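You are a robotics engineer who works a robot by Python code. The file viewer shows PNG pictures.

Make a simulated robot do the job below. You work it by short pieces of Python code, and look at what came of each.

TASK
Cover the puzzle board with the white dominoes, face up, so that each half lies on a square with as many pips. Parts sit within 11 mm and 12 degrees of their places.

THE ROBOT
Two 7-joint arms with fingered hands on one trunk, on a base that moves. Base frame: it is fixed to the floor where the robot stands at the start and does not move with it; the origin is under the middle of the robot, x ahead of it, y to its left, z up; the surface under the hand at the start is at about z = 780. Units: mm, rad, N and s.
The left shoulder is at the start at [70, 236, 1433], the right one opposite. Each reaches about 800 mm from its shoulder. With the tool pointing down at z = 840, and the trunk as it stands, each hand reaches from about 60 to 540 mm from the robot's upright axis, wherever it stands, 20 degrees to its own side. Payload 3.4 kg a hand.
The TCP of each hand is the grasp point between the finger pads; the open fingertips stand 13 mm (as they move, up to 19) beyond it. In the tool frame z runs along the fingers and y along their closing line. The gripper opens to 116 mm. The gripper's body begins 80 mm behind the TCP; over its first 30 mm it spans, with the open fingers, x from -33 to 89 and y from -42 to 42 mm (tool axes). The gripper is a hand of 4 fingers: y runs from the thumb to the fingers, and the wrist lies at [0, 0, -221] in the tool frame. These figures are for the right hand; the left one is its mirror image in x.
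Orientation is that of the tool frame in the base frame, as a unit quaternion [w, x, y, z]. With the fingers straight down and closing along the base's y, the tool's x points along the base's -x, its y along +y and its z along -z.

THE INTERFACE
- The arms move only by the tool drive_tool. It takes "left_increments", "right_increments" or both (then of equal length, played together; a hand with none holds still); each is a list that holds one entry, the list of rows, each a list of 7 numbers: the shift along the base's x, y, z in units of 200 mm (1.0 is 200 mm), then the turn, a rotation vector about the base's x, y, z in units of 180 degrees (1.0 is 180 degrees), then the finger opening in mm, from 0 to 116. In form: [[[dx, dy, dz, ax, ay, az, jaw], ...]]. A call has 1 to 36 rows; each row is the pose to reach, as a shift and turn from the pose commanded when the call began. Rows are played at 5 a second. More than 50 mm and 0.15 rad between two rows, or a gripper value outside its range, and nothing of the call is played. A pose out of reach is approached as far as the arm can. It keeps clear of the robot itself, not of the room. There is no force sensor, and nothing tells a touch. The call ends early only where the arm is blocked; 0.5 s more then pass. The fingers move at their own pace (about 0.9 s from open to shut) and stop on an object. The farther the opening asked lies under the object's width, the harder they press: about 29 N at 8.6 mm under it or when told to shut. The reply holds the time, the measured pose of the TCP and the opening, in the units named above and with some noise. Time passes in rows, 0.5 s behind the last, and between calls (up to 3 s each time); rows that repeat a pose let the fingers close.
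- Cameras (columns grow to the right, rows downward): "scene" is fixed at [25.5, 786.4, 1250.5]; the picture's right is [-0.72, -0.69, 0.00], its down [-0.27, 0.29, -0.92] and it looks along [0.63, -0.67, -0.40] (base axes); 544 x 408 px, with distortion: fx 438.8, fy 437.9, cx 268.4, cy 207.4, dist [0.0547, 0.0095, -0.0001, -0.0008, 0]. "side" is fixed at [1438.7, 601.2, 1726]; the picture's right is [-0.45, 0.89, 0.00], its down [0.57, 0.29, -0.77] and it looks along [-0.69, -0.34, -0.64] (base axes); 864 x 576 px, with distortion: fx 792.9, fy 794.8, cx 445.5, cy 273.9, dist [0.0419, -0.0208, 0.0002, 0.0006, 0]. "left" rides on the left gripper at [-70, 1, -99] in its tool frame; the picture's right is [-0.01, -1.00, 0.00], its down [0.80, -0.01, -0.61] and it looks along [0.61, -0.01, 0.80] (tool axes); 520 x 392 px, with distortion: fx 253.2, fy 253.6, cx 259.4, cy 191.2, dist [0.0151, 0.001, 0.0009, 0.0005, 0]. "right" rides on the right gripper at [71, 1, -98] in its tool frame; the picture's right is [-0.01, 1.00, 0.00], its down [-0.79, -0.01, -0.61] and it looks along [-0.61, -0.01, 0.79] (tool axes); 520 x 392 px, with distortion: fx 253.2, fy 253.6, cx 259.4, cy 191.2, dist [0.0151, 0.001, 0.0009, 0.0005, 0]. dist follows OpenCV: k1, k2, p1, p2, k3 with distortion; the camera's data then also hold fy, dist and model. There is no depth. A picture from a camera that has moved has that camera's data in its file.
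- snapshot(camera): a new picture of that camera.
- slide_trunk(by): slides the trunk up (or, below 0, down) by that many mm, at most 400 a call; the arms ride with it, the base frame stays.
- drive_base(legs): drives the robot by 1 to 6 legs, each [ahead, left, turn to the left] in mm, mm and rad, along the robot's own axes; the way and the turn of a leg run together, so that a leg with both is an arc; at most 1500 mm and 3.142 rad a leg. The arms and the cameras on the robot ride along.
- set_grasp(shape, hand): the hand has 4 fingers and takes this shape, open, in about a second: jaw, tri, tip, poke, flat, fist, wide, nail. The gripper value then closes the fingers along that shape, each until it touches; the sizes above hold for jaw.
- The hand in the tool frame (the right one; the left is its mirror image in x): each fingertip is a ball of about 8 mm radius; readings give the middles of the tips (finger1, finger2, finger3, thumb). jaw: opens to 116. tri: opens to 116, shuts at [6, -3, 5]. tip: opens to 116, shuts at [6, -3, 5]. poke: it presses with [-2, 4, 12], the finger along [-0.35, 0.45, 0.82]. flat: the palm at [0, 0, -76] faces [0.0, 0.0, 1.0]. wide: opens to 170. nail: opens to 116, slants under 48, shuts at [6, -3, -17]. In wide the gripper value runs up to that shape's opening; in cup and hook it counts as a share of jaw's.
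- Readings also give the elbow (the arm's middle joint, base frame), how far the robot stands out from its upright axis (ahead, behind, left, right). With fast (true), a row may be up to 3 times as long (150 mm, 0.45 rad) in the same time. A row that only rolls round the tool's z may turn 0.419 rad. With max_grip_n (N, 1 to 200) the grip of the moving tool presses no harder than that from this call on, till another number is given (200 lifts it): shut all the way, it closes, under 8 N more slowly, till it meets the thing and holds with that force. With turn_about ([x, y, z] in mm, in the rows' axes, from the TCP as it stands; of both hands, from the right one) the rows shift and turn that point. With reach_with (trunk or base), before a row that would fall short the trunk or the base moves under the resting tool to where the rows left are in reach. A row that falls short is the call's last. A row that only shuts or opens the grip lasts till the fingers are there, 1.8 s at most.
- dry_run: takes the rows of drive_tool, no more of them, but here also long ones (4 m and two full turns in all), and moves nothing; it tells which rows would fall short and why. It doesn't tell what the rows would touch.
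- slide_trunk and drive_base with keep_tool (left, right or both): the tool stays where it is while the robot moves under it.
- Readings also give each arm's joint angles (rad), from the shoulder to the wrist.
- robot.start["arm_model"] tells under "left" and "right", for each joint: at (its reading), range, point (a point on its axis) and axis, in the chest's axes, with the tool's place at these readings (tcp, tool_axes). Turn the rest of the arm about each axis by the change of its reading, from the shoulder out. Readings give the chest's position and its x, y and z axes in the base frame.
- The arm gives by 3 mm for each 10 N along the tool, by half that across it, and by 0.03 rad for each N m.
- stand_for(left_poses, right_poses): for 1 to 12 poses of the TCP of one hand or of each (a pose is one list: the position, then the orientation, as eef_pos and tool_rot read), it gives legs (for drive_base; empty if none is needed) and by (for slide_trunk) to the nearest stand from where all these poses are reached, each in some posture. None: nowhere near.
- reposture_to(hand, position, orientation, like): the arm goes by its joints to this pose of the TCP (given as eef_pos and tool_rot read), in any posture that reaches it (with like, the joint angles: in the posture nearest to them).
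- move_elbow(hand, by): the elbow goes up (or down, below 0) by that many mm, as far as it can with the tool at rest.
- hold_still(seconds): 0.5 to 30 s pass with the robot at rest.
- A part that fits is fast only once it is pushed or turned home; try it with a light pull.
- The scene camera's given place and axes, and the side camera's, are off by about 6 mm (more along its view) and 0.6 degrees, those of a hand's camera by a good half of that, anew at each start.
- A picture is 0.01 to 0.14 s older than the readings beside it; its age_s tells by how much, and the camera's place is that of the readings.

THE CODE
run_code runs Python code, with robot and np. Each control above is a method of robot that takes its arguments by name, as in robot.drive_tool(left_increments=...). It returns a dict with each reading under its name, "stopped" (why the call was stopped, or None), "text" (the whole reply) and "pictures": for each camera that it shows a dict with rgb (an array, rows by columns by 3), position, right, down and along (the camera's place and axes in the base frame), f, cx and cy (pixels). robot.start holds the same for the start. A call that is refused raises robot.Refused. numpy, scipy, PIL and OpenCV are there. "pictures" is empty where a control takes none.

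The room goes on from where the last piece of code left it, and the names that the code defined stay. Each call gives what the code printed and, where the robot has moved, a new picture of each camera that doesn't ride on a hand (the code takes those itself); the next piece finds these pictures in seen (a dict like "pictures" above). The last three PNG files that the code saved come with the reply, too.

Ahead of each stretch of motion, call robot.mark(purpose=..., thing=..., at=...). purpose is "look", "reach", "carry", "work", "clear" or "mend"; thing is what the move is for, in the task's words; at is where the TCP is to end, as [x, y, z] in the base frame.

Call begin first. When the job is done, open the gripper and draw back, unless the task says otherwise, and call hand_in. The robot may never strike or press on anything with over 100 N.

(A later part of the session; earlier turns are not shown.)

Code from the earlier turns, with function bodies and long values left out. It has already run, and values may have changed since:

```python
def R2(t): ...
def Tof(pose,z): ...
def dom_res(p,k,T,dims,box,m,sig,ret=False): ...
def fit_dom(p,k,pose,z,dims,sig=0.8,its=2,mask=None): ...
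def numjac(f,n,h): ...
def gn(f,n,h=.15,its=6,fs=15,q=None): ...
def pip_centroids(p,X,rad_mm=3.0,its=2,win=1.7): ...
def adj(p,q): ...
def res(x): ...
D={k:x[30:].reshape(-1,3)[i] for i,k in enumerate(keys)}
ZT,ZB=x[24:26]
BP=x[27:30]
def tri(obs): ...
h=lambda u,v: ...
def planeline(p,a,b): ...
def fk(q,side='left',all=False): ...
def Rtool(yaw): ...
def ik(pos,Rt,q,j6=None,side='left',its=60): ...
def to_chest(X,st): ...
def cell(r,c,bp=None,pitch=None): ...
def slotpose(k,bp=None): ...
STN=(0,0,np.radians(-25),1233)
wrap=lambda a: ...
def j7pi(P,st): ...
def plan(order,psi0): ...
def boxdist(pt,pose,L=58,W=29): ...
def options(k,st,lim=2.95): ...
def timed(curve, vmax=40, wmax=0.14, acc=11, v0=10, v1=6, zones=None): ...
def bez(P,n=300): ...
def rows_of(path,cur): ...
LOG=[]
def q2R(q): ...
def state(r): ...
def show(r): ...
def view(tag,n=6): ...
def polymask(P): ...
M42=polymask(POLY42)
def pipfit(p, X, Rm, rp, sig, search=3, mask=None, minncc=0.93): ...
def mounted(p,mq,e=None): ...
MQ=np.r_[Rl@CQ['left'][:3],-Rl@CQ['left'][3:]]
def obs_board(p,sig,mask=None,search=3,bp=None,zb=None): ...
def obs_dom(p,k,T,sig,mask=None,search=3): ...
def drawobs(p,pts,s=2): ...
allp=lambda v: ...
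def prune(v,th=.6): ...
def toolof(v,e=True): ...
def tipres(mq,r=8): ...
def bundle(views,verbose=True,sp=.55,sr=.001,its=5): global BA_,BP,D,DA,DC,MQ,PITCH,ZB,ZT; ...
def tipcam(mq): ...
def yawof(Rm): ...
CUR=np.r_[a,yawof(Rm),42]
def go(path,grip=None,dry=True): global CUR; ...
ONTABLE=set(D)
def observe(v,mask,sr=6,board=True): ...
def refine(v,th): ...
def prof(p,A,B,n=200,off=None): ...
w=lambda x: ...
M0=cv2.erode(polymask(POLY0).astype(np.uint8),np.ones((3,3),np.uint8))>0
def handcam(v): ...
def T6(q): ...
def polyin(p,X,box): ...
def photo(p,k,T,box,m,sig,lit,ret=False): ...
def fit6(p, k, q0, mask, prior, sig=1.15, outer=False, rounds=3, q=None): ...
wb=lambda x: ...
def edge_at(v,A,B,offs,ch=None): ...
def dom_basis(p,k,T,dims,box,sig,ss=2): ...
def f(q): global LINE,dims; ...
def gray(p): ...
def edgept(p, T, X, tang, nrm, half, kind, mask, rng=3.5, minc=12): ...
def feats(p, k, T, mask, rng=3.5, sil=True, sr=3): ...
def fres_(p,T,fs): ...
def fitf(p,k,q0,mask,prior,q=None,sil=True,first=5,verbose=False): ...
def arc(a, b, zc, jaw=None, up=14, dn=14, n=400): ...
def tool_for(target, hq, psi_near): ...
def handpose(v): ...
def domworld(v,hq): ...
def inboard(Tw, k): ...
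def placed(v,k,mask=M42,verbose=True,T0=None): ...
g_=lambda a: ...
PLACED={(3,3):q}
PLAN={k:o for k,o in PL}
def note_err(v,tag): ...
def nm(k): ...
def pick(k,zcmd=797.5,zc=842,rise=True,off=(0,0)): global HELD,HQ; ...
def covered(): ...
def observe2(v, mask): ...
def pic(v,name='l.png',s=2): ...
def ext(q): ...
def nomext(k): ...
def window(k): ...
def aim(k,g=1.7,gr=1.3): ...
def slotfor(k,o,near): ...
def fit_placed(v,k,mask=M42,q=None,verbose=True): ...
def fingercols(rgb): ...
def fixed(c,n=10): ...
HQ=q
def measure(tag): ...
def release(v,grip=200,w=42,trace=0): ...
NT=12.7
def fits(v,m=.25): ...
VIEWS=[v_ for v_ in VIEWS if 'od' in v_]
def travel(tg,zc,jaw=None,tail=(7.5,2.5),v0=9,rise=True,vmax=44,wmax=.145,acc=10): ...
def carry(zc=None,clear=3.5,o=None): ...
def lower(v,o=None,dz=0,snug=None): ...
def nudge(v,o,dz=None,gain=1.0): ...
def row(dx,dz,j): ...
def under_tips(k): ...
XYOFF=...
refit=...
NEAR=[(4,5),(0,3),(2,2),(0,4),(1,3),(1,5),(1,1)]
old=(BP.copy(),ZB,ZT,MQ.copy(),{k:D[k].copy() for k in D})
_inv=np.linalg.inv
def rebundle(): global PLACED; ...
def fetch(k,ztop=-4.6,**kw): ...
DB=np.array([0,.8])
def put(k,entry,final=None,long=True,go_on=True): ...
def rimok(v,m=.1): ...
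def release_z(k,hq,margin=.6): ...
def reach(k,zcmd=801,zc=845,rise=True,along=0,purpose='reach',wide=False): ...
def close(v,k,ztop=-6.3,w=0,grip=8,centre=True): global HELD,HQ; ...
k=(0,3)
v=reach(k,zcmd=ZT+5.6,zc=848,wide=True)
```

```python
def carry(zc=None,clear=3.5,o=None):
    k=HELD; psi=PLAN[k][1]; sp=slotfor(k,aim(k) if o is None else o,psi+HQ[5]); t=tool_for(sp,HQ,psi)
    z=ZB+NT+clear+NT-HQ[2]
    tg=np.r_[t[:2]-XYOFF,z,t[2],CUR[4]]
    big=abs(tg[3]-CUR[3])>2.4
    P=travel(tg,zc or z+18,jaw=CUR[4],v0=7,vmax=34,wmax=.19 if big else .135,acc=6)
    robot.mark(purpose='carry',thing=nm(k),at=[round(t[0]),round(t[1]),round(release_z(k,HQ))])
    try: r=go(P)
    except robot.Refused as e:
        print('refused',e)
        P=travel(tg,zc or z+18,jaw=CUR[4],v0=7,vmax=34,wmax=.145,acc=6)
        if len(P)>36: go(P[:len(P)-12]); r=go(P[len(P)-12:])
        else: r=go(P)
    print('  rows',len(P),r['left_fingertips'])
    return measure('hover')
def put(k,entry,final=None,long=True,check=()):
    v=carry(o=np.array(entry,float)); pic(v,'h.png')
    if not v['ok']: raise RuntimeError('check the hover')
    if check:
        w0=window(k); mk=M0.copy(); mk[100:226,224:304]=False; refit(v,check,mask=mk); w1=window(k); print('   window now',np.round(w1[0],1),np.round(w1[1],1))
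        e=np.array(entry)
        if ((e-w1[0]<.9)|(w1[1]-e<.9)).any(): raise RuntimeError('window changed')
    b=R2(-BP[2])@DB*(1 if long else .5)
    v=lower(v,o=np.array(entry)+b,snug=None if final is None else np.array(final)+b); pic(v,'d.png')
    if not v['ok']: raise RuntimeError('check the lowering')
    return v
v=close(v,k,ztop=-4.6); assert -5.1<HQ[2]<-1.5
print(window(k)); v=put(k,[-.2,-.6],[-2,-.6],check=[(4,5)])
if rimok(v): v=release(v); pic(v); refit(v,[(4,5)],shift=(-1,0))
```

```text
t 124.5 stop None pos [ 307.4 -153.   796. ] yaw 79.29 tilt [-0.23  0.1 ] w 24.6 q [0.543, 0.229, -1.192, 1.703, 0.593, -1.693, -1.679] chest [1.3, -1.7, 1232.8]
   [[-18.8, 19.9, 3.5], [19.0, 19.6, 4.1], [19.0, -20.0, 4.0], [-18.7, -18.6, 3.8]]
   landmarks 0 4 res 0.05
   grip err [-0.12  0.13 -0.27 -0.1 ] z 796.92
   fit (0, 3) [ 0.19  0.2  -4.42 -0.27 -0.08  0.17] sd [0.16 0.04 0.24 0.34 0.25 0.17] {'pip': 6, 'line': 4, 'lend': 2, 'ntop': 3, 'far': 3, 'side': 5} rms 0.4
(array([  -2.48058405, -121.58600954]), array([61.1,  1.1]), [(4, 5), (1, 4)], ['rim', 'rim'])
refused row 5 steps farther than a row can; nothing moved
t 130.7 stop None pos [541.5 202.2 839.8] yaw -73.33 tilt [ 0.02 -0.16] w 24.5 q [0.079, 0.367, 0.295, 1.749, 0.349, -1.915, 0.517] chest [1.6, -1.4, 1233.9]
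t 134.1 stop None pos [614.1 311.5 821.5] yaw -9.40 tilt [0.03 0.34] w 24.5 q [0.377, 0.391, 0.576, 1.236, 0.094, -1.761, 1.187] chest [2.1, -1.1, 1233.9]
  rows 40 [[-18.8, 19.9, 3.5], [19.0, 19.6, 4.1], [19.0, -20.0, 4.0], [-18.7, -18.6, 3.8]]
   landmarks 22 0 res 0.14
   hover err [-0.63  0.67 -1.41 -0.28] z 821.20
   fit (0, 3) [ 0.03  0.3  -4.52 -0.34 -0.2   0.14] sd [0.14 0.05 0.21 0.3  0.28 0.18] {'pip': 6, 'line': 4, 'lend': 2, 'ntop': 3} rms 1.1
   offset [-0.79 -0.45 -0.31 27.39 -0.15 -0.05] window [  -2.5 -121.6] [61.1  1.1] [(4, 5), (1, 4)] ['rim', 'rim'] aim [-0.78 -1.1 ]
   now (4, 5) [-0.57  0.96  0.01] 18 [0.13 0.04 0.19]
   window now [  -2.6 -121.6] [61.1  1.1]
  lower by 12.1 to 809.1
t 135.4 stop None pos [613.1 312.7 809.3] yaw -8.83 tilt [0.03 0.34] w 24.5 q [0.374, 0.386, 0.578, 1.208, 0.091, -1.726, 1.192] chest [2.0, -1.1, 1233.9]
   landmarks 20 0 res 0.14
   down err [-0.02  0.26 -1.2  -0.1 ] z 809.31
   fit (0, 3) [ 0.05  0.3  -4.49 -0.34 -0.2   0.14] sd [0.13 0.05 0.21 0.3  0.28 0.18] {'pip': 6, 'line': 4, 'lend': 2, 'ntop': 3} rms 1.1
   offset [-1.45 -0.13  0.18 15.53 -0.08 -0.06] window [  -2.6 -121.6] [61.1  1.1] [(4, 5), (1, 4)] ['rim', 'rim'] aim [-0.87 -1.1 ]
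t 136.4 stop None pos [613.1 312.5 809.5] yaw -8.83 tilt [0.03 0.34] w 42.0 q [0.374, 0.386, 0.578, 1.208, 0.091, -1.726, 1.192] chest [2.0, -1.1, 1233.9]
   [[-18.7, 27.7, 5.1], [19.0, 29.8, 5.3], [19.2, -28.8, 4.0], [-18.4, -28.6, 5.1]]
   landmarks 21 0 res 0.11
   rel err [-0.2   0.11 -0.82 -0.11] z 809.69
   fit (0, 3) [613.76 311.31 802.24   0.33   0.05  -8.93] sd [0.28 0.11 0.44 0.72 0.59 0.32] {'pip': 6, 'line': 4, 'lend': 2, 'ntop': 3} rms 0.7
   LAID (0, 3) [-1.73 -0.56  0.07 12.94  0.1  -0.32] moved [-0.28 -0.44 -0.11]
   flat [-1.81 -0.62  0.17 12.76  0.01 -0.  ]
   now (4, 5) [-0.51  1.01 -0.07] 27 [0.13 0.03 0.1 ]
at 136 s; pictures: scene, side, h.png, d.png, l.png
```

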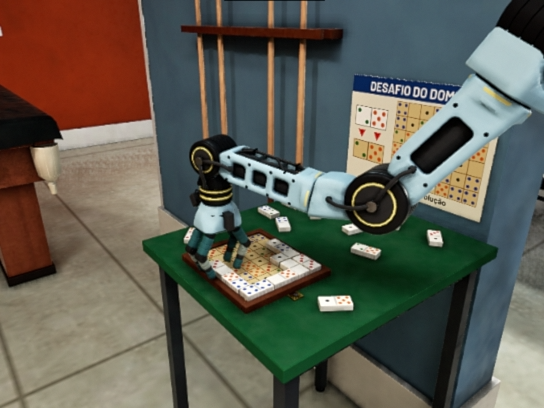

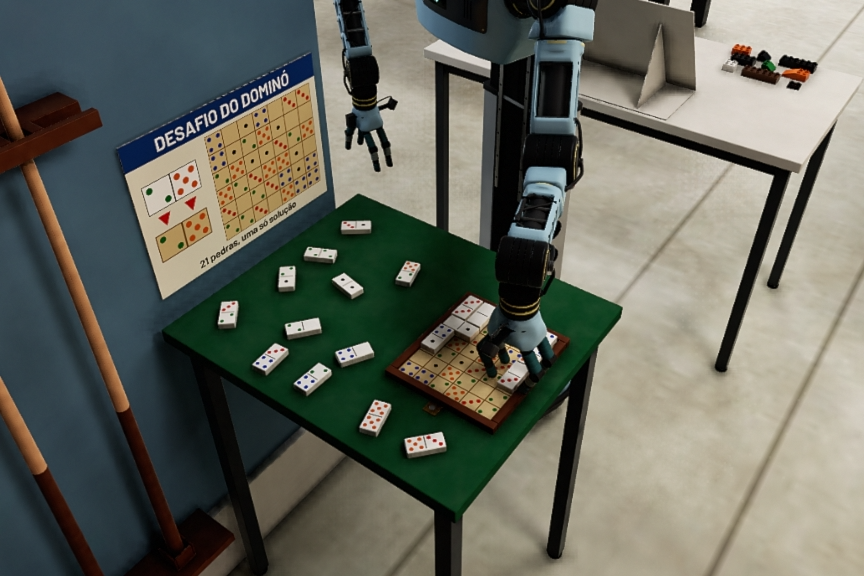

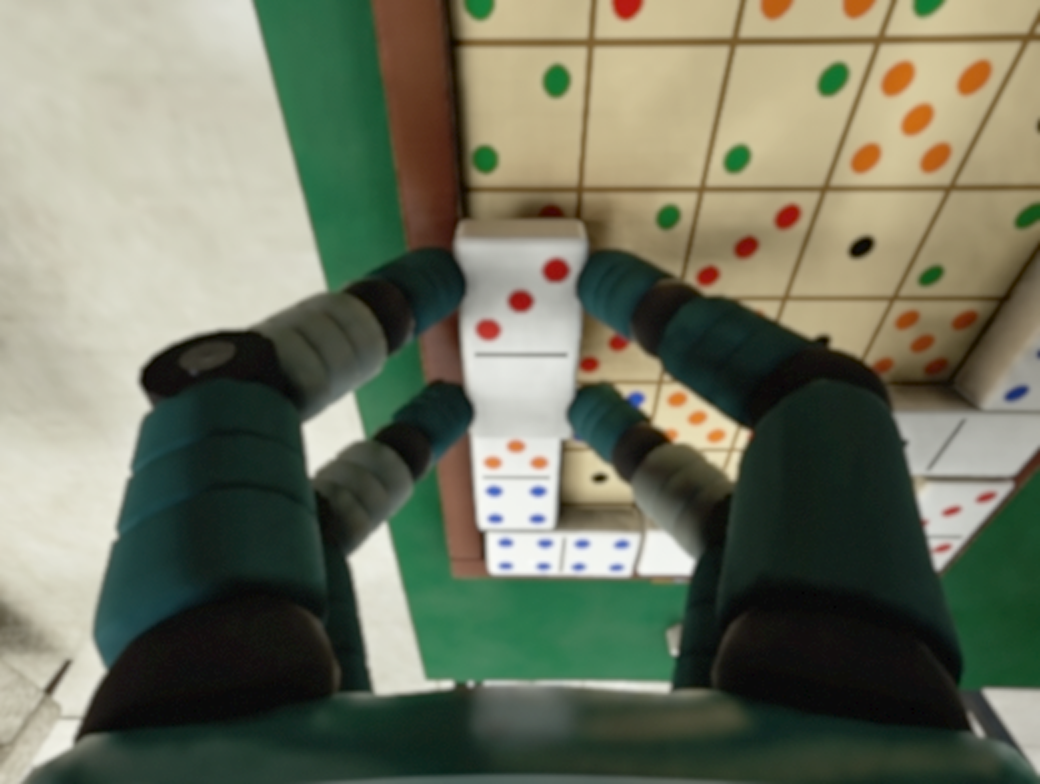

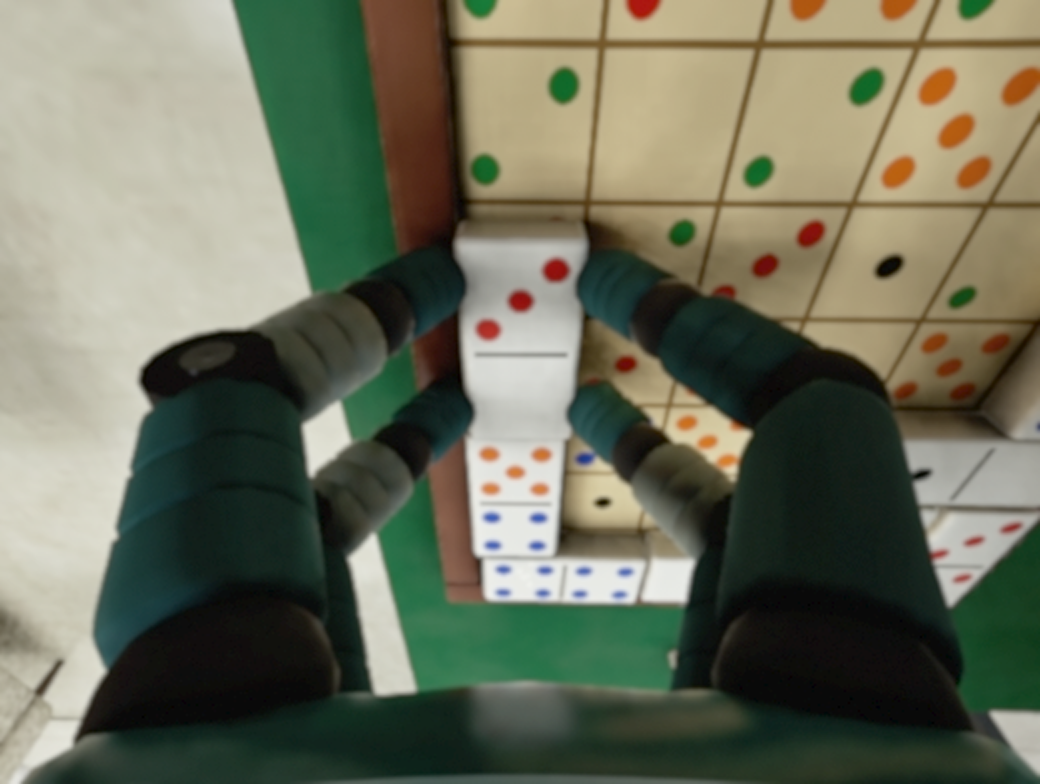

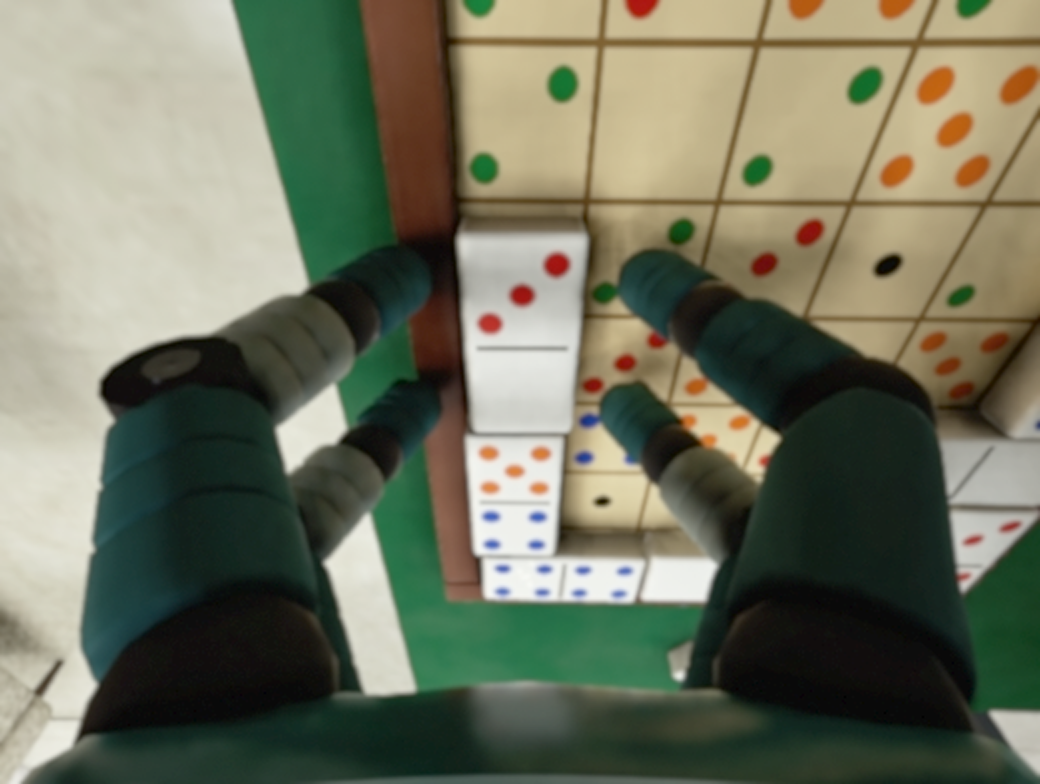

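```python
def carry(zc=None,clear=3.5,o=None):
    k=HELD; psi=PLAN[k][1]; sp=slotfor(k,aim(k) if o is None else o,psi+HQ[5]); t=tool_for(sp,HQ,psi)
    z=ZB+NT+clear+NT-HQ[2]
    tg=np.r_[t[:2]-XYOFF,z,t[2],CUR[4]]
    P=travel(tg,zc or z+18,jaw=CUR[4],v0=7,vmax=34,wmax=.142,acc=6)
    robot.mark(purpose='carry',thing=nm(k),at=[round(t[0]),round(t[1]),round(release_z(k,HQ))])
    r=go(P); print('  rows',len(P),r['left_fingertips'])
    return measure('hover')
for k in NEAR[2:]: print(k,[(np.round(np.degrees(o[:2])).astype(int).tolist(),np.round(o[2:],1).tolist()) for o in options(k,STN)])
k=(2,2); PLAN[k]=(np.radians(-73),np.radians(-9),0,0); print(window(k))
XYOFF=np.array([-.4,.3])
v=fetch(k); v=put(k,[-1.2,-.6])
if rimok(v): v=release(v); pic(v)
```

```text
(2, 2) [([-73, -189], [1.6, -2.0]), ([-73, -9], [1.6, 1.2]), ([-253, -9], [-1.6, 1.2]), ([-253, -189], [-1.6, -2.0])]
(0, 4) [([-39, -9], [1.1, 1.8]), ([-219, -189], [-2.0, -1.3])]
(1, 3) [([-61, -279], [2.2, -2.9]), ([-241, -99], [-1.0, 0.2])]
(1, 5) [([-133, -99], [-0.1, 0.4])]
(1, 1) [([-111, -99], [0.7, 0.3]), ([-111, -279], [0.7, -2.9]), ([-291, -279], [-2.4, -2.9]), ([-291, -99], [-2.4, 0.3])]
(array([  -3.7705976, -151.1      ]), array([1.1, 1.1]), [(0, 3), 'rim'], ['rim', 'rim'])
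t 141.2 stop None pos [ 480.1 -143.7  797. ] yaw -72.75 tilt [ 0.25 -0.04] w 41.8 q [0.428, -0.187, -0.293, 1.262, -0.045, -1.717, 1.077] chest [0.3, -1.1, 1233.8]
  rows 18
   landmarks 2 6 res 0.05
   at err [-0.63  0.47 -0.88  0.14] z 796.99
   fit (2, 2) [ 0.39  0.26 -4.85 -0.15 -0.01 -0.09] sd [0.12 0.03 0.19 0.2  0.15 0.08] {'pip': 8, 'line': 4, 'lend': 2, 'ntop': 3, 'far': 3, 'side': 10} rms 1.1
t 142.8 stop None pos [ 480.3 -144.1  796.9] yaw -72.75 tilt [0.32 0.05] w 23.2 q [0.429, -0.187, -0.293, 1.258, -0.045, -1.716, 1.077] chest [0.2, -1.2, 1233.8]
   [[-18.8, 20.1, 5.1], [18.5, 19.5, 4.9], [19.0, -19.8, 4.7], [-18.9, -20.7, 5.2]]
   landmarks 2 6 res 0.14
   grip err [-0.42  0.14 -0.8   0.15] z 796.81
   fit (2, 2) [ 0.11 -0.15 -4.42 -0.44 -0.36  0.16] sd [0.19 0.03 0.29 0.36 0.28 0.1 ] {'pip': 8, 'line': 4, 'lend': 2, 'ntop': 3, 'far': 3, 'side': 5} rms 1.2
t 148.5 stop None pos [672.7 301.6 822.3] yaw -9.06 tilt [0.26 0.32] w 24.5 q [0.667, 0.475, 0.469, 0.808, 0.037, -1.599, 1.201] chest [1.7, -1.1, 1233.6]
  rows 22 [[-19.2, 19.0, 4.5], [18.5, 19.5, 4.9], [20.0, -19.7, 4.2], [-19.5, -20.1, 3.2]]
   landmarks 19 0 res 0.13
   hover err [-0.58 -1.27 -0.8   0.11] z 821.82
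   fit (2, 2) [ 0.15 -0.04 -4.4  -1.29 -0.41  0.12] sd [0.14 0.03 0.21 0.42 0.22 0.09] {'pip': 8, 'line': 4, 'lend': 2, 'ntop': 3} rms 1.0
   offset [-1.04 -2.15  0.08 28.12 -0.46  1.  ] window [  -3.8 -151.1] [1.1 1.1] [(0, 3), 'rim'] ['rim', 'rim'] aim [-1.72 -1.1 ]
  lower by 12.7 to 809.1
t 149.7 stop None pos [673.  305.7 809.3] yaw -9.18 tilt [0.26 0.32] w 24.6 q [0.679, 0.483, 0.468, 0.744, 0.037, -1.548, 1.194] chest [1.7, -1.1, 1233.6]
   landmarks 19 0 res 0.15
   down err [-0.94 -0.68 -0.35  0.17] z 809.54
   fit (2, 2) [ 0.13 -0.07 -4.41 -1.35 -0.47  0.09] sd [0.14 0.03 0.21 0.42 0.23 0.09] {'pip': 8, 'line': 4, 'lend': 2, 'ntop': 3} rms 0.9
   offset [-1.8   0.69  0.03 15.83 -0.49  1.05] window [  -3.8 -151.1] [1.1 1.1] [(0, 3), 'rim'] ['rim', 'rim'] aim [-1.72 -1.1 ]
t 150.7 stop None pos [673.  305.8 809.2] yaw -9.06 tilt [0.26 0.32] w 42.4 q [0.677, 0.483, 0.468, 0.744, 0.037, -1.546, 1.194] chest [1.7, -1.1, 1233.6]
   [[-18.7, 28.6, 5.3], [18.7, 28.6, 5.2], [18.9, -28.1, 4.1], [-19.2, -29.0, 3.8]]
   landmarks 21 0 res 0.11
   rel err [-0.93 -0.64 -0.94  0.15] z 808.96
   fit (2, 2) [673.12 303.1  802.6   -0.37  -0.43  -8.75] sd [0.2  0.04 0.32 0.4  0.37 0.1 ] {'pip': 8, 'line': 4, 'lend': 2, 'ntop': 3} rms 0.9
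   LAID (2, 2) [-1.76  0.56  0.26 13.31 -0.49  0.3 ] moved [ 0.04 -0.14  0.23]
   flat [-2.17  0.56  0.15 12.74 -0.    0.01]
at 151 s; pictures: scene, side, h.png, d.png, l.png
```

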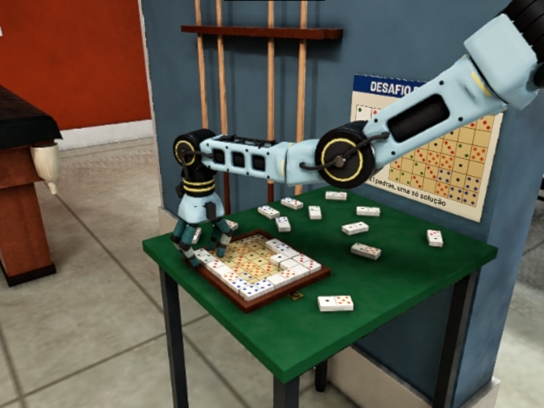

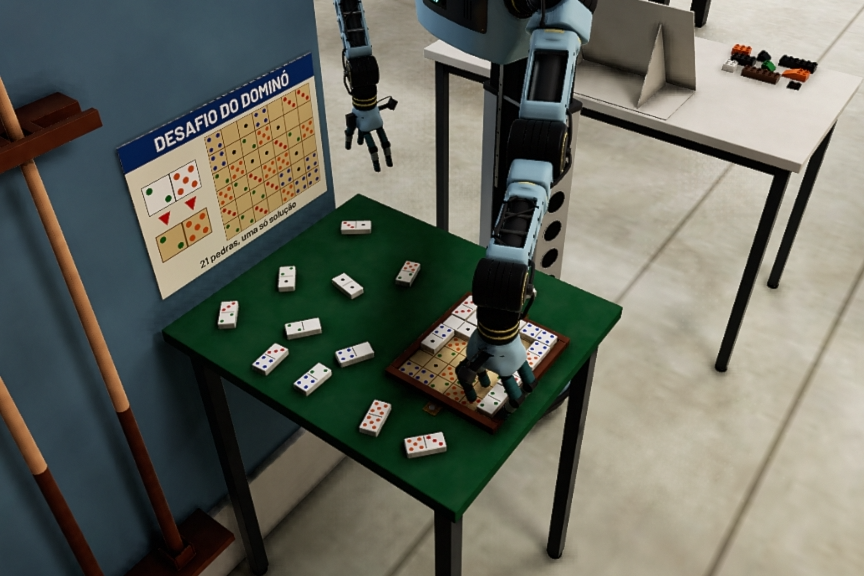

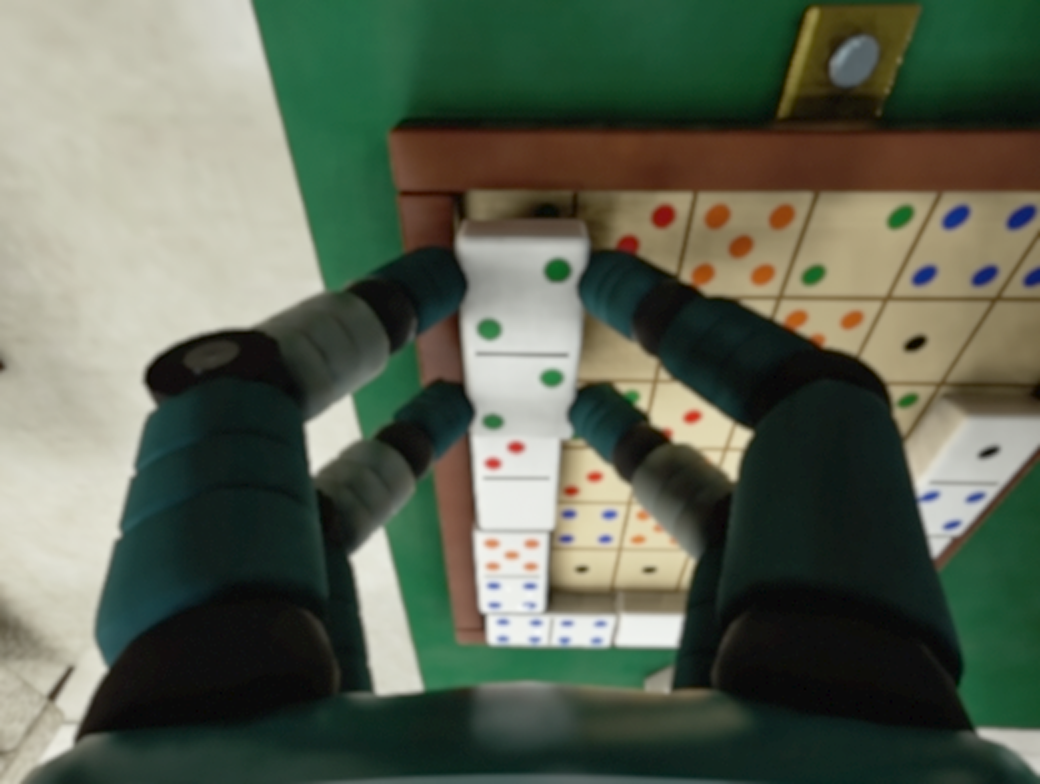

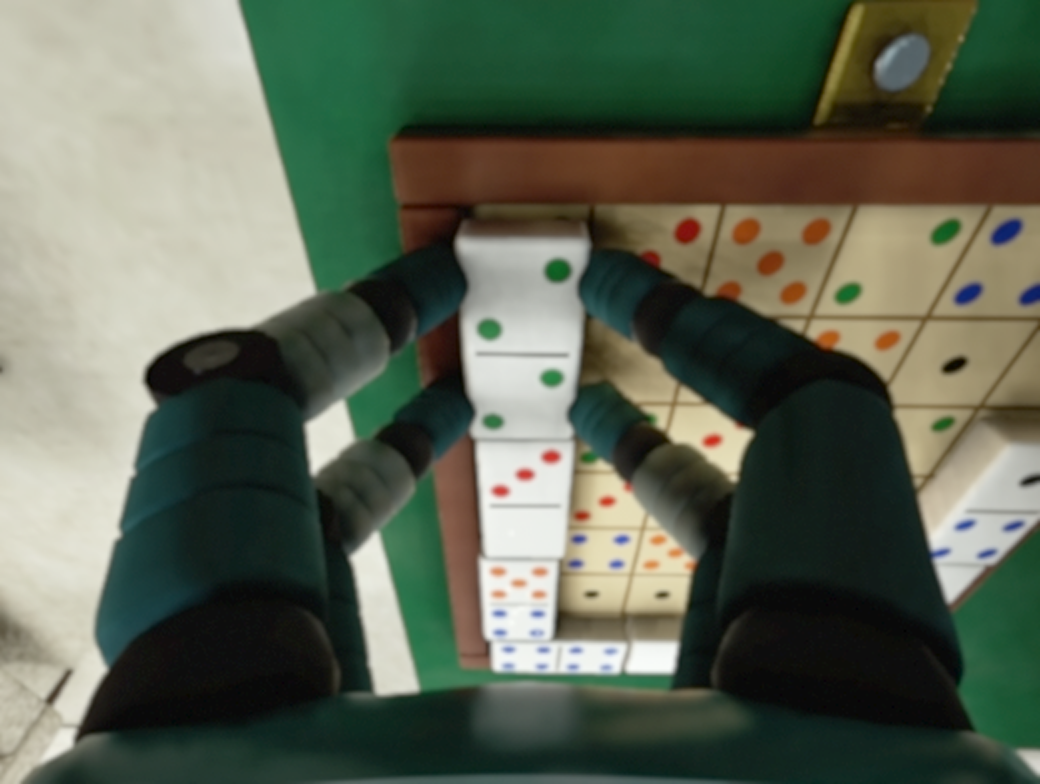

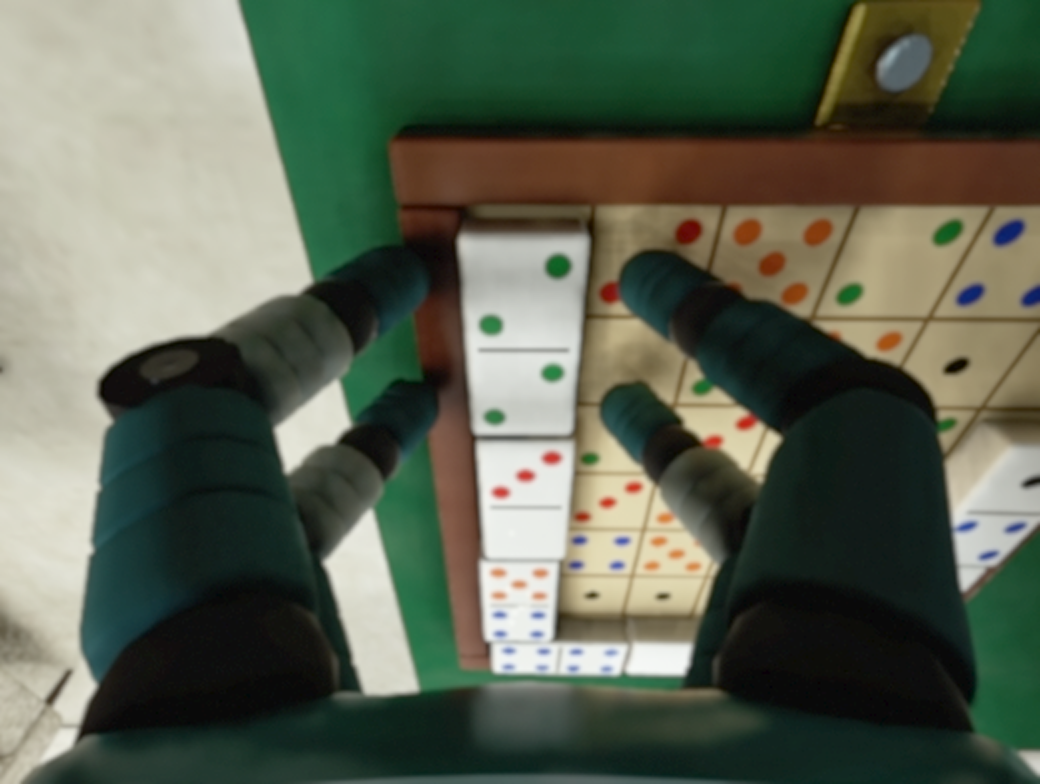

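```python
def put(k,entry,final=None,long=True,check=(),mw=.9):
    v=carry(o=np.array(entry,float)); pic(v,'h.png')
    if not v['ok']: raise RuntimeError('check the hover')
    if check:
        mk=M0.copy(); mk[100:226,224:304]=False; refit(v,check,mask=mk); w1=window(k); print('   window now',np.round(w1[0],1),np.round(w1[1],1))
        e=np.array(entry)
        if ((e-w1[0]<mw)|(w1[1]-e<mw)).any(): raise RuntimeError('window changed')
    b=R2(-BP[2])@DB*(1 if long else .5)*(LOG[-1]['left_joint angles'][1]>.8)
    v=lower(v,o=np.array(entry)+b,snug=None if final is None else np.array(final)+b); pic(v,'d.png')
    if not v['ok']: raise RuntimeError('check the lowering')
    return v
k=(1,1); print(window(k)); PLAN[k]=(np.radians(-111),np.radians(-99),0,0)
v=fetch(k); v=put(k,[1.6,.6],[-1.2,.6],long=False,check=[(0,5),(4,4),(4,5)])
v=release(v); pic(v); refit(v,[(0,5),(4,4),(4,5)],shift=(-1,0))
```

```text
(array([ -0.31386497, -32.47600146]), array([151.1      ,   2.9732357]), [(0, 5), (0, 0)], ['rim', (4, 5)])
t 155.7 stop None pos [532.2 -49.9 797. ] yaw -111.19 tilt [ 0.03 -0.25] w 42.4 q [0.415, 0.105, -0.286, 1.365, 0.213, -1.733, 0.332] chest [0.4, -2.2, 1234.0]
  rows 19
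   landmarks 0 5 res 0.10
   at err [-1.11  0.1  -0.84  0.13] z 797.03
   fit (1, 1) [-0.56  0.48 -5.03  0.    0.1  -0.19] sd [0.14 0.04 0.22 0.16 0.16 0.16] {'pip': 4, 'line': 4, 'lend': 2, 'ntop': 3, 'far': 3, 'side': 10} rms 0.7
t 157.4 stop None pos [532.2 -49.7 797. ] yaw -111.19 tilt [ 0.13 -0.19] w 25.7 q [0.415, 0.105, -0.286, 1.367, 0.213, -1.733, 0.332] chest [0.4, -2.3, 1234.0]
   [[-19.1, 18.6, 3.4], [18.7, 19.3, 3.7], [19.4, -21.1, 4.3], [-19.6, -21.0, 3.9]]
   landmarks 0 7 res 0.05
   grip err [-0.82  0.56 -0.44  0.13] z 797.00
   fit (1, 1) [ 0.05 -0.51 -4.65 -0.37 -0.18 -0.68] sd [0.21 0.04 0.32 0.4  0.28 0.16] {'pip': 4, 'line': 4, 'lend': 2, 'ntop': 3, 'far': 3, 'side': 6} rms 0.9
t 161.2 stop None pos [536.6 280.2 821.7] yaw -98.60 tilt [-0.09 -0.07] w 25.8 q [-0.072, 0.525, 0.396, 1.679, 0.529, -1.791, 0.002] chest [1.4, -1.2, 1233.7]
  rows 17 [[-19.1, 18.6, 3.4], [18.7, 19.3, 3.7], [19.4, -21.1, 4.3], [-19.6, -21.0, 3.9]]
   landmarks 19 0 res 0.11
   hover err [-0.24  0.21 -0.5  -0.29] z 822.35
   fit (1, 1) [-0.13 -0.58 -4.93 -0.52 -0.35 -0.57] sd [0.19 0.03 0.28 0.31 0.26 0.13] {'pip': 4, 'line': 4, 'lend': 2, 'ntop': 3} rms 1.2
   offset [ 1.64  0.66 -0.19 28.12  0.57  0.5 ] window [ -0.3 -32.5] [151.1   3. ] [(0, 5), (0, 0)] ['rim', (4, 5)] aim [ 1.39 -0.5 ]
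   now (0, 5) [ 1.35 -1.38 -0.55] 14 [0.05 0.03 0.13]
   unseen (4, 4)
   now (4, 5) [-0.13  1.16  0.41] 8 [0.06 0.12 0.29]
   window now [ -0.4 -32.5] [151.1   3. ]
  lower by 4.5 to 817.8
t 162.9 stop None pos [534.7 281.  818.4] yaw -98.19 tilt [0.18 0.31] w 25.8 q [-0.086, 0.517, 0.396, 1.684, 0.518, -1.777, 0.01] chest [1.4, -1.2, 1233.7]
   landmarks 18 0 res 0.11
   down err [ 0.6   0.31 -0.66 -0.02] z 817.64
   fit (1, 1) [-0.14 -0.58 -4.94 -0.51 -0.36 -0.56] sd [0.19 0.03 0.28 0.31 0.26 0.13] {'pip': 4, 'line': 4, 'lend': 2, 'ntop': 3} rms 1.1
   offset [-0.33  0.89  0.28 23.4   0.26  0.21] window [ -0.4 -32.5] [151.1   3. ] [(0, 5), (0, 0)] ['rim', (4, 5)] aim [ 1.33 -0.5 ]
t 163.9 stop None pos [532.8 279.5 817.2] yaw -98.19 tilt [0.18 0.31] w 42.0 q [-0.087, 0.515, 0.396, 1.686, 0.517, -1.775, 0.01] chest [1.3, -1.3, 1233.7]
   [[-19.1, 29.2, 4.0], [18.7, 28.8, 5.2], [18.8, -29.2, 4.2], [-19.6, -28.5, 3.8]]
   landmarks 21 0 res 0.11
   rel err [-0.21 -0.09 -1.04  0.02] z 817.26
   fit (1, 1) [533.32 279.25 801.31   0.28  -0.07 -98.52] sd [0.06 0.39 0.65 0.63 0.61 0.15] {'pip': 4, 'line': 4, 'lend': 2, 'ntop': 3} rms 0.4
   LAID (1, 1) [-1.14  0.18  0.49 12.01 -0.03 -0.28] moved [-0.81 -0.71  0.21]
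   flat [-1.13 -0.23  0.49 12.65 -0.    0.01]
   now (0, 5) [ 0.88 -1.4   0.22] 15 [0.04 0.03 0.14]
   now (4, 4) [ 0.43 -1.62 -1.11] 8 [0.04 0.12 0.11]
   now (4, 5) [-0.19  0.91 -0.1 ] 16 [0.03 0.11 0.18]
at 164 s; pictures: scene, side, h.png, d.png, l.png
```

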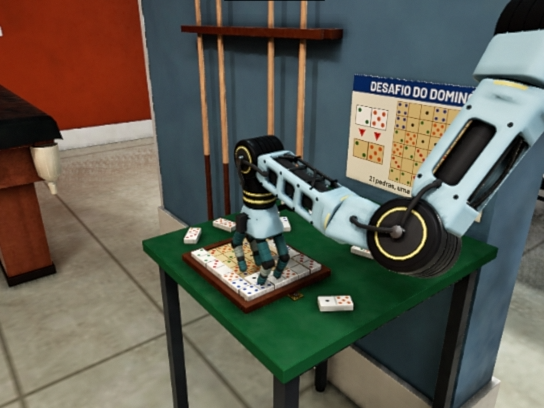

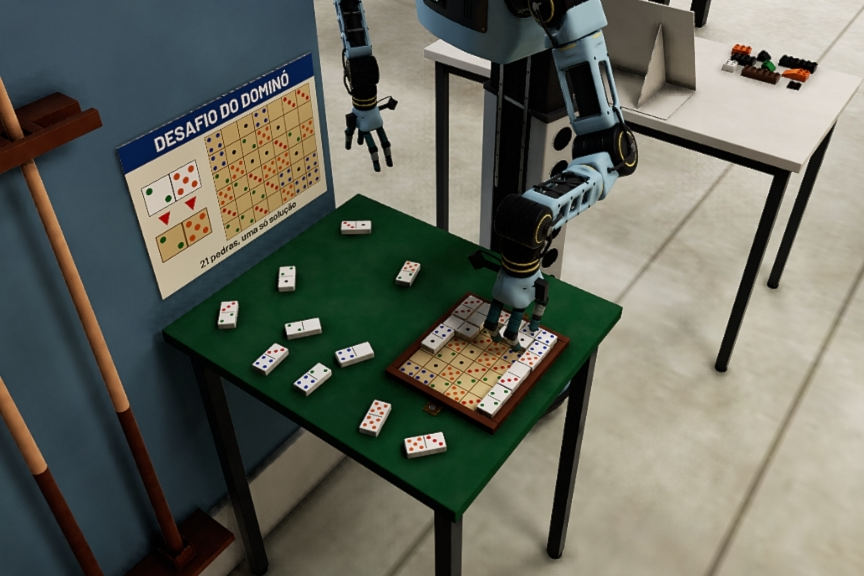

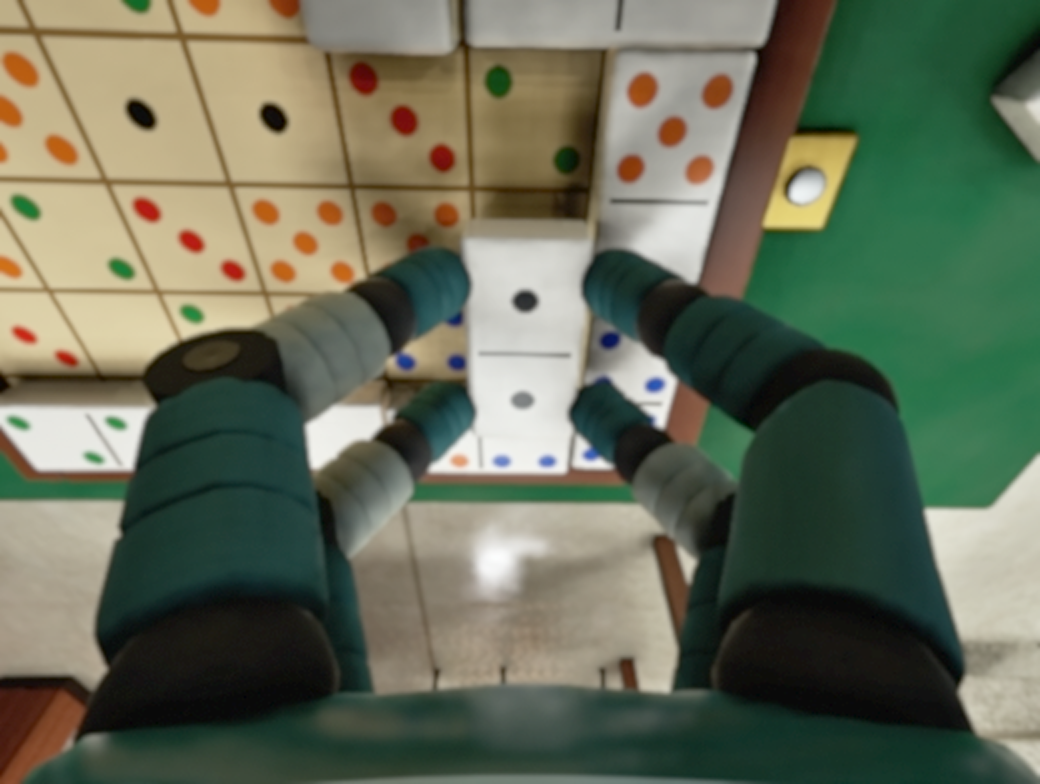

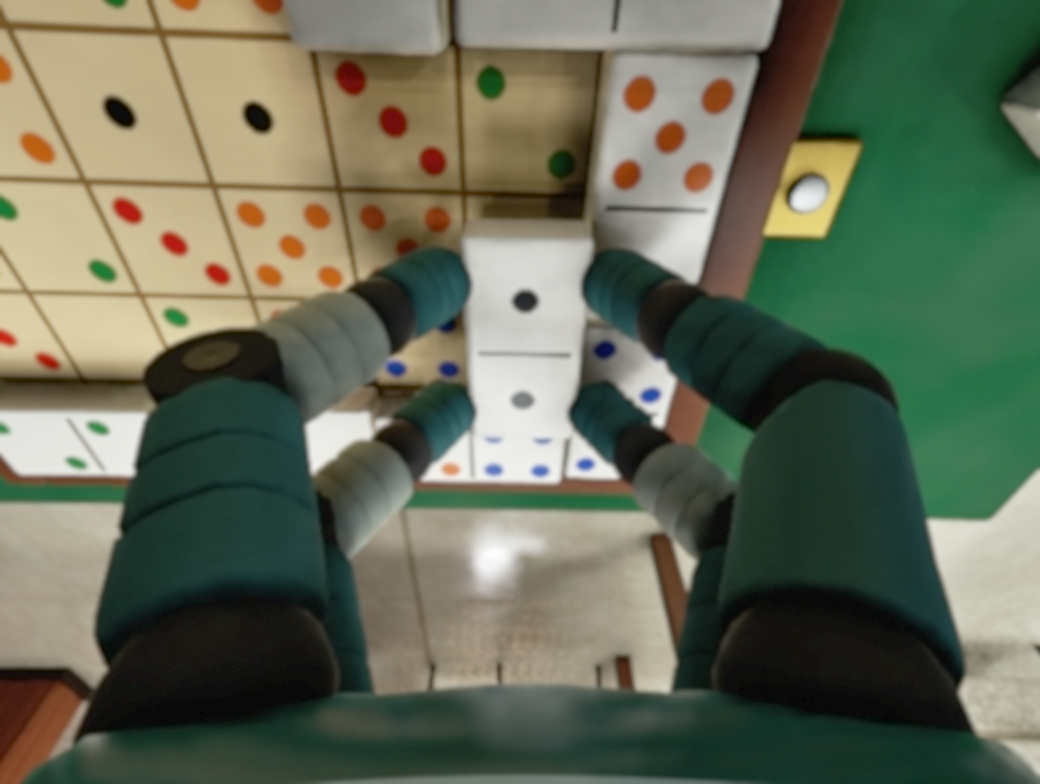

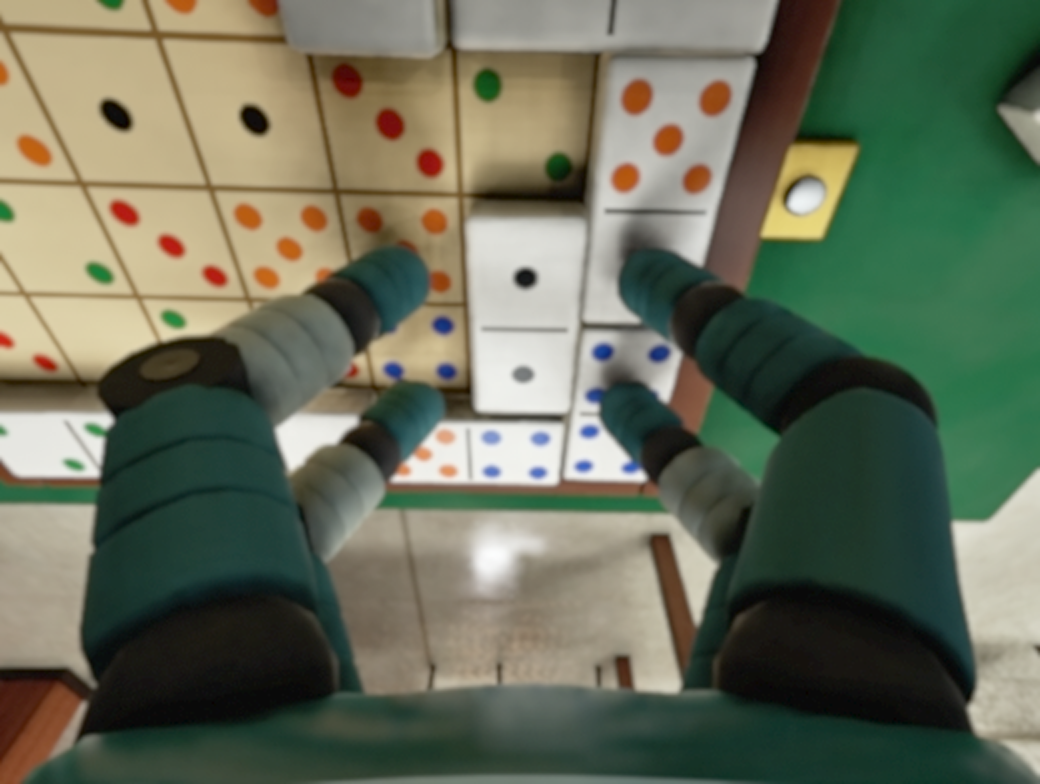

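```python
k=(1,5); PLAN[k]=(np.radians(-133),np.radians(-99),0,0)
v=fetch(k,zc=840)
v=carry(o=np.array([-29,33.])); pic(v,'h.png'); assert v['ok']
mk=M0.copy(); mk[100:226,224:304]=False; refit(v,[(0,1),(1,1),(1,4)],mask=mk)
```

```text
t 166.7 stop None pos [390.1 233.2 796.7] yaw -133.33 tilt [-0.17 -0.2 ] w 42.4 q [-0.632, 0.422, 0.361, 2.194, 0.55, -1.646, -0.339] chest [0.4, -0.2, 1233.5]
  rows 11
   landmarks 6 0 res 0.06
   at err [-0.89 -0.55 -0.01  0.19] z 797.86
   fit (1, 5) [-0.69 -0.12 -5.29 -0.02 -0.08  0.02] sd [0.13 0.03 0.2  0.16 0.15 0.1 ] {'pip': 12, 'line': 4, 'lend': 2, 'ntop': 3, 'far': 3, 'side': 10} rms 1.0
t 168.3 stop None pos [388.4 234.5 796.5] yaw -133.33 tilt [-0.17 -0.2 ] w 24.0 q [-0.634, 0.421, 0.361, 2.192, 0.548, -1.641, -0.34] chest [0.5, -0.1, 1233.4]
   [[-19.2, 19.4, 4.5], [18.6, 18.6, 4.5], [18.8, -20.0, 3.4], [-19.2, -19.7, 3.9]]
   landmarks 8 0 res 0.10
   grip err [-1.44  0.04 -0.61  0.18] z 796.57
   fit (1, 5) [-0.5  -0.25 -3.7  -0.12 -0.27  0.38] sd [0.2  0.03 0.31 0.35 0.28 0.13] {'pip': 10, 'line': 4, 'lend': 2, 'ntop': 3, 'far': 3, 'side': 5} rms 1.0
t 171.3 stop None pos [561.7 246.9 820.9] yaw -99.24 tilt [0.1  0.24] w 24.0 q [0.049, 0.525, 0.278, 1.604, 0.496, -1.782, 0.049] chest [1.1, -0.5, 1233.8]
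  rows 13 [[-19.2, 19.4, 4.5], [18.6, 18.6, 4.5], [18.8, -20.0, 3.4], [-19.2, -19.7, 3.9]]
   landmarks 19 0 res 0.14
   hover err [-0.65 -0.36 -0.11  0.12] z 821.78
   fit (1, 5) [-0.55 -0.21 -3.7  -0.18 -0.52  0.37] sd [0.14 0.03 0.2  0.29 0.23 0.1 ] {'pip': 10, 'line': 4, 'lend': 2, 'ntop': 2} rms 1.4
   offset [-29.1   32.34   0.11  28.79   0.06   0.27] window [-1.2 -1.6] [91.1 61.3] [(0, 1), (1, 4)] ['rim', (0, 3)] aim [0.46 0.11]
   now (0, 1) [ 0.56  2.01 -0.18] 8 [0.06 0.02 0.18]
   unseen (1, 1)
   unseen (1, 4)
at 171 s; pictures: scene, side, h.png
```

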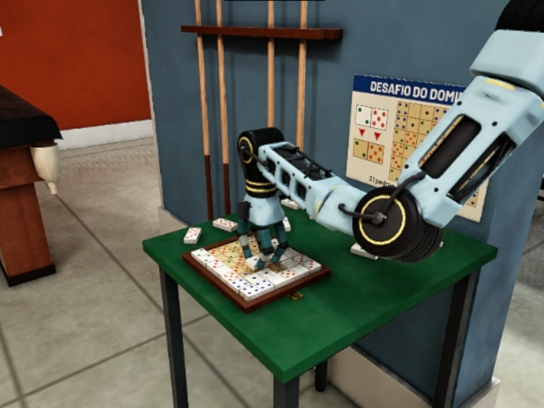

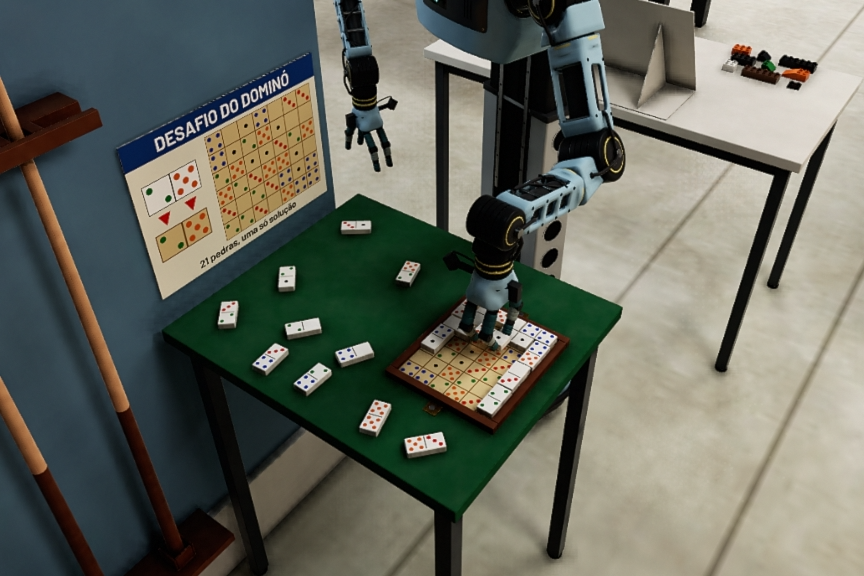

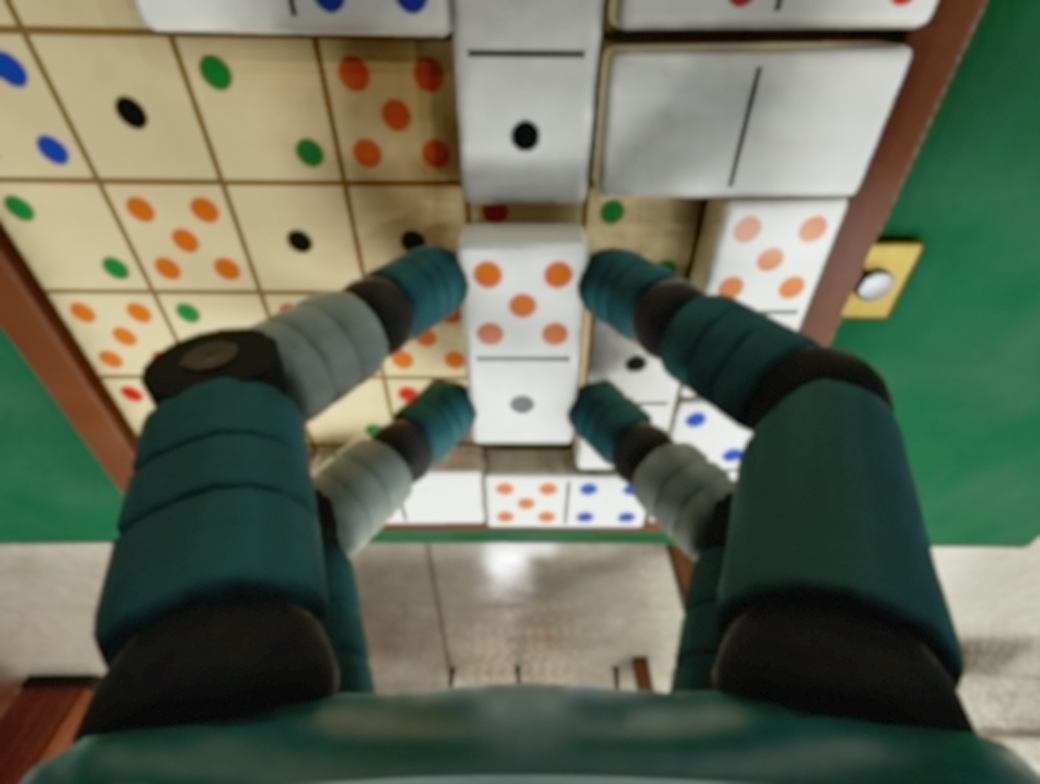

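```python
def slide(v,pts):
    a,_=toolof(v); P=[]
    for du,dv,z in pts:
        c=CUR.copy(); c[:2]+=R2(BP[2])@(np.array([du,dv])-v['o'][:2]); c[3]-=np.radians(v['o'][2]); c[2]+=z-a[2]; P.append(c)
    go(P); return measure('down')
v=slide(v,[(-22,32.5,821.5),(-16.5,32.5,820),(-16.3,32.3,816),(-16.3,31,813),(-16.3,28.5,813),(-16.3,26.8,813),(-16.3,26.8,813),(-15,29.5,816),(-7,29,821),(1,22,822.5),(1.5,10,822.5),(1,2.5,822),(.8,.5,820.5),(.7,.2,818.7),(.7,.2,817.6)]); pic(v,'d.png')
refit(v,[(0,1),(1,4)],mask=mk,shift=(0,-3)); print(window(k))
```

```text
t 174.6 stop None pos [585.1 210.  816.9] yaw -99.24 tilt [0.1  0.24] w 24.0 q [0.19, 0.496, 0.168, 1.491, 0.449, -1.763, 0.087] chest [1.3, -0.7, 1233.8]
   landmarks 14 1 res 0.13
   down err [-0.23  0.11  0.2   0.1 ] z 817.91
   fit (1, 5) [-0.55 -0.21 -3.71 -0.18 -0.52  0.36] sd [0.14 0.03 0.2  0.29 0.23 0.1 ] {'pip': 10, 'line': 4, 'lend': 2, 'ntop': 2} rms 1.2
   offset [ 1.03  0.72 -0.04 24.9   0.11  0.32] window [-1.4 -1.6] [91.1 61.3] [(0, 1), (1, 4)] ['rim', (0, 3)] aim [0.35 0.11]
   now (0, 1) [ 0.24 -0.31  0.  ] 5 [0.14 0.05 0.28]
   now (1, 4) [-1.63  0.08 -0.31] 13 [0.02 0.04 0.09]
(array([-1.75696105, -1.77477671]), array([91.1       , 61.29638437]), [(0, 1), (1, 4)], ['rim', (0, 3)])
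at 175 s; pictures: scene, side, d.png
```

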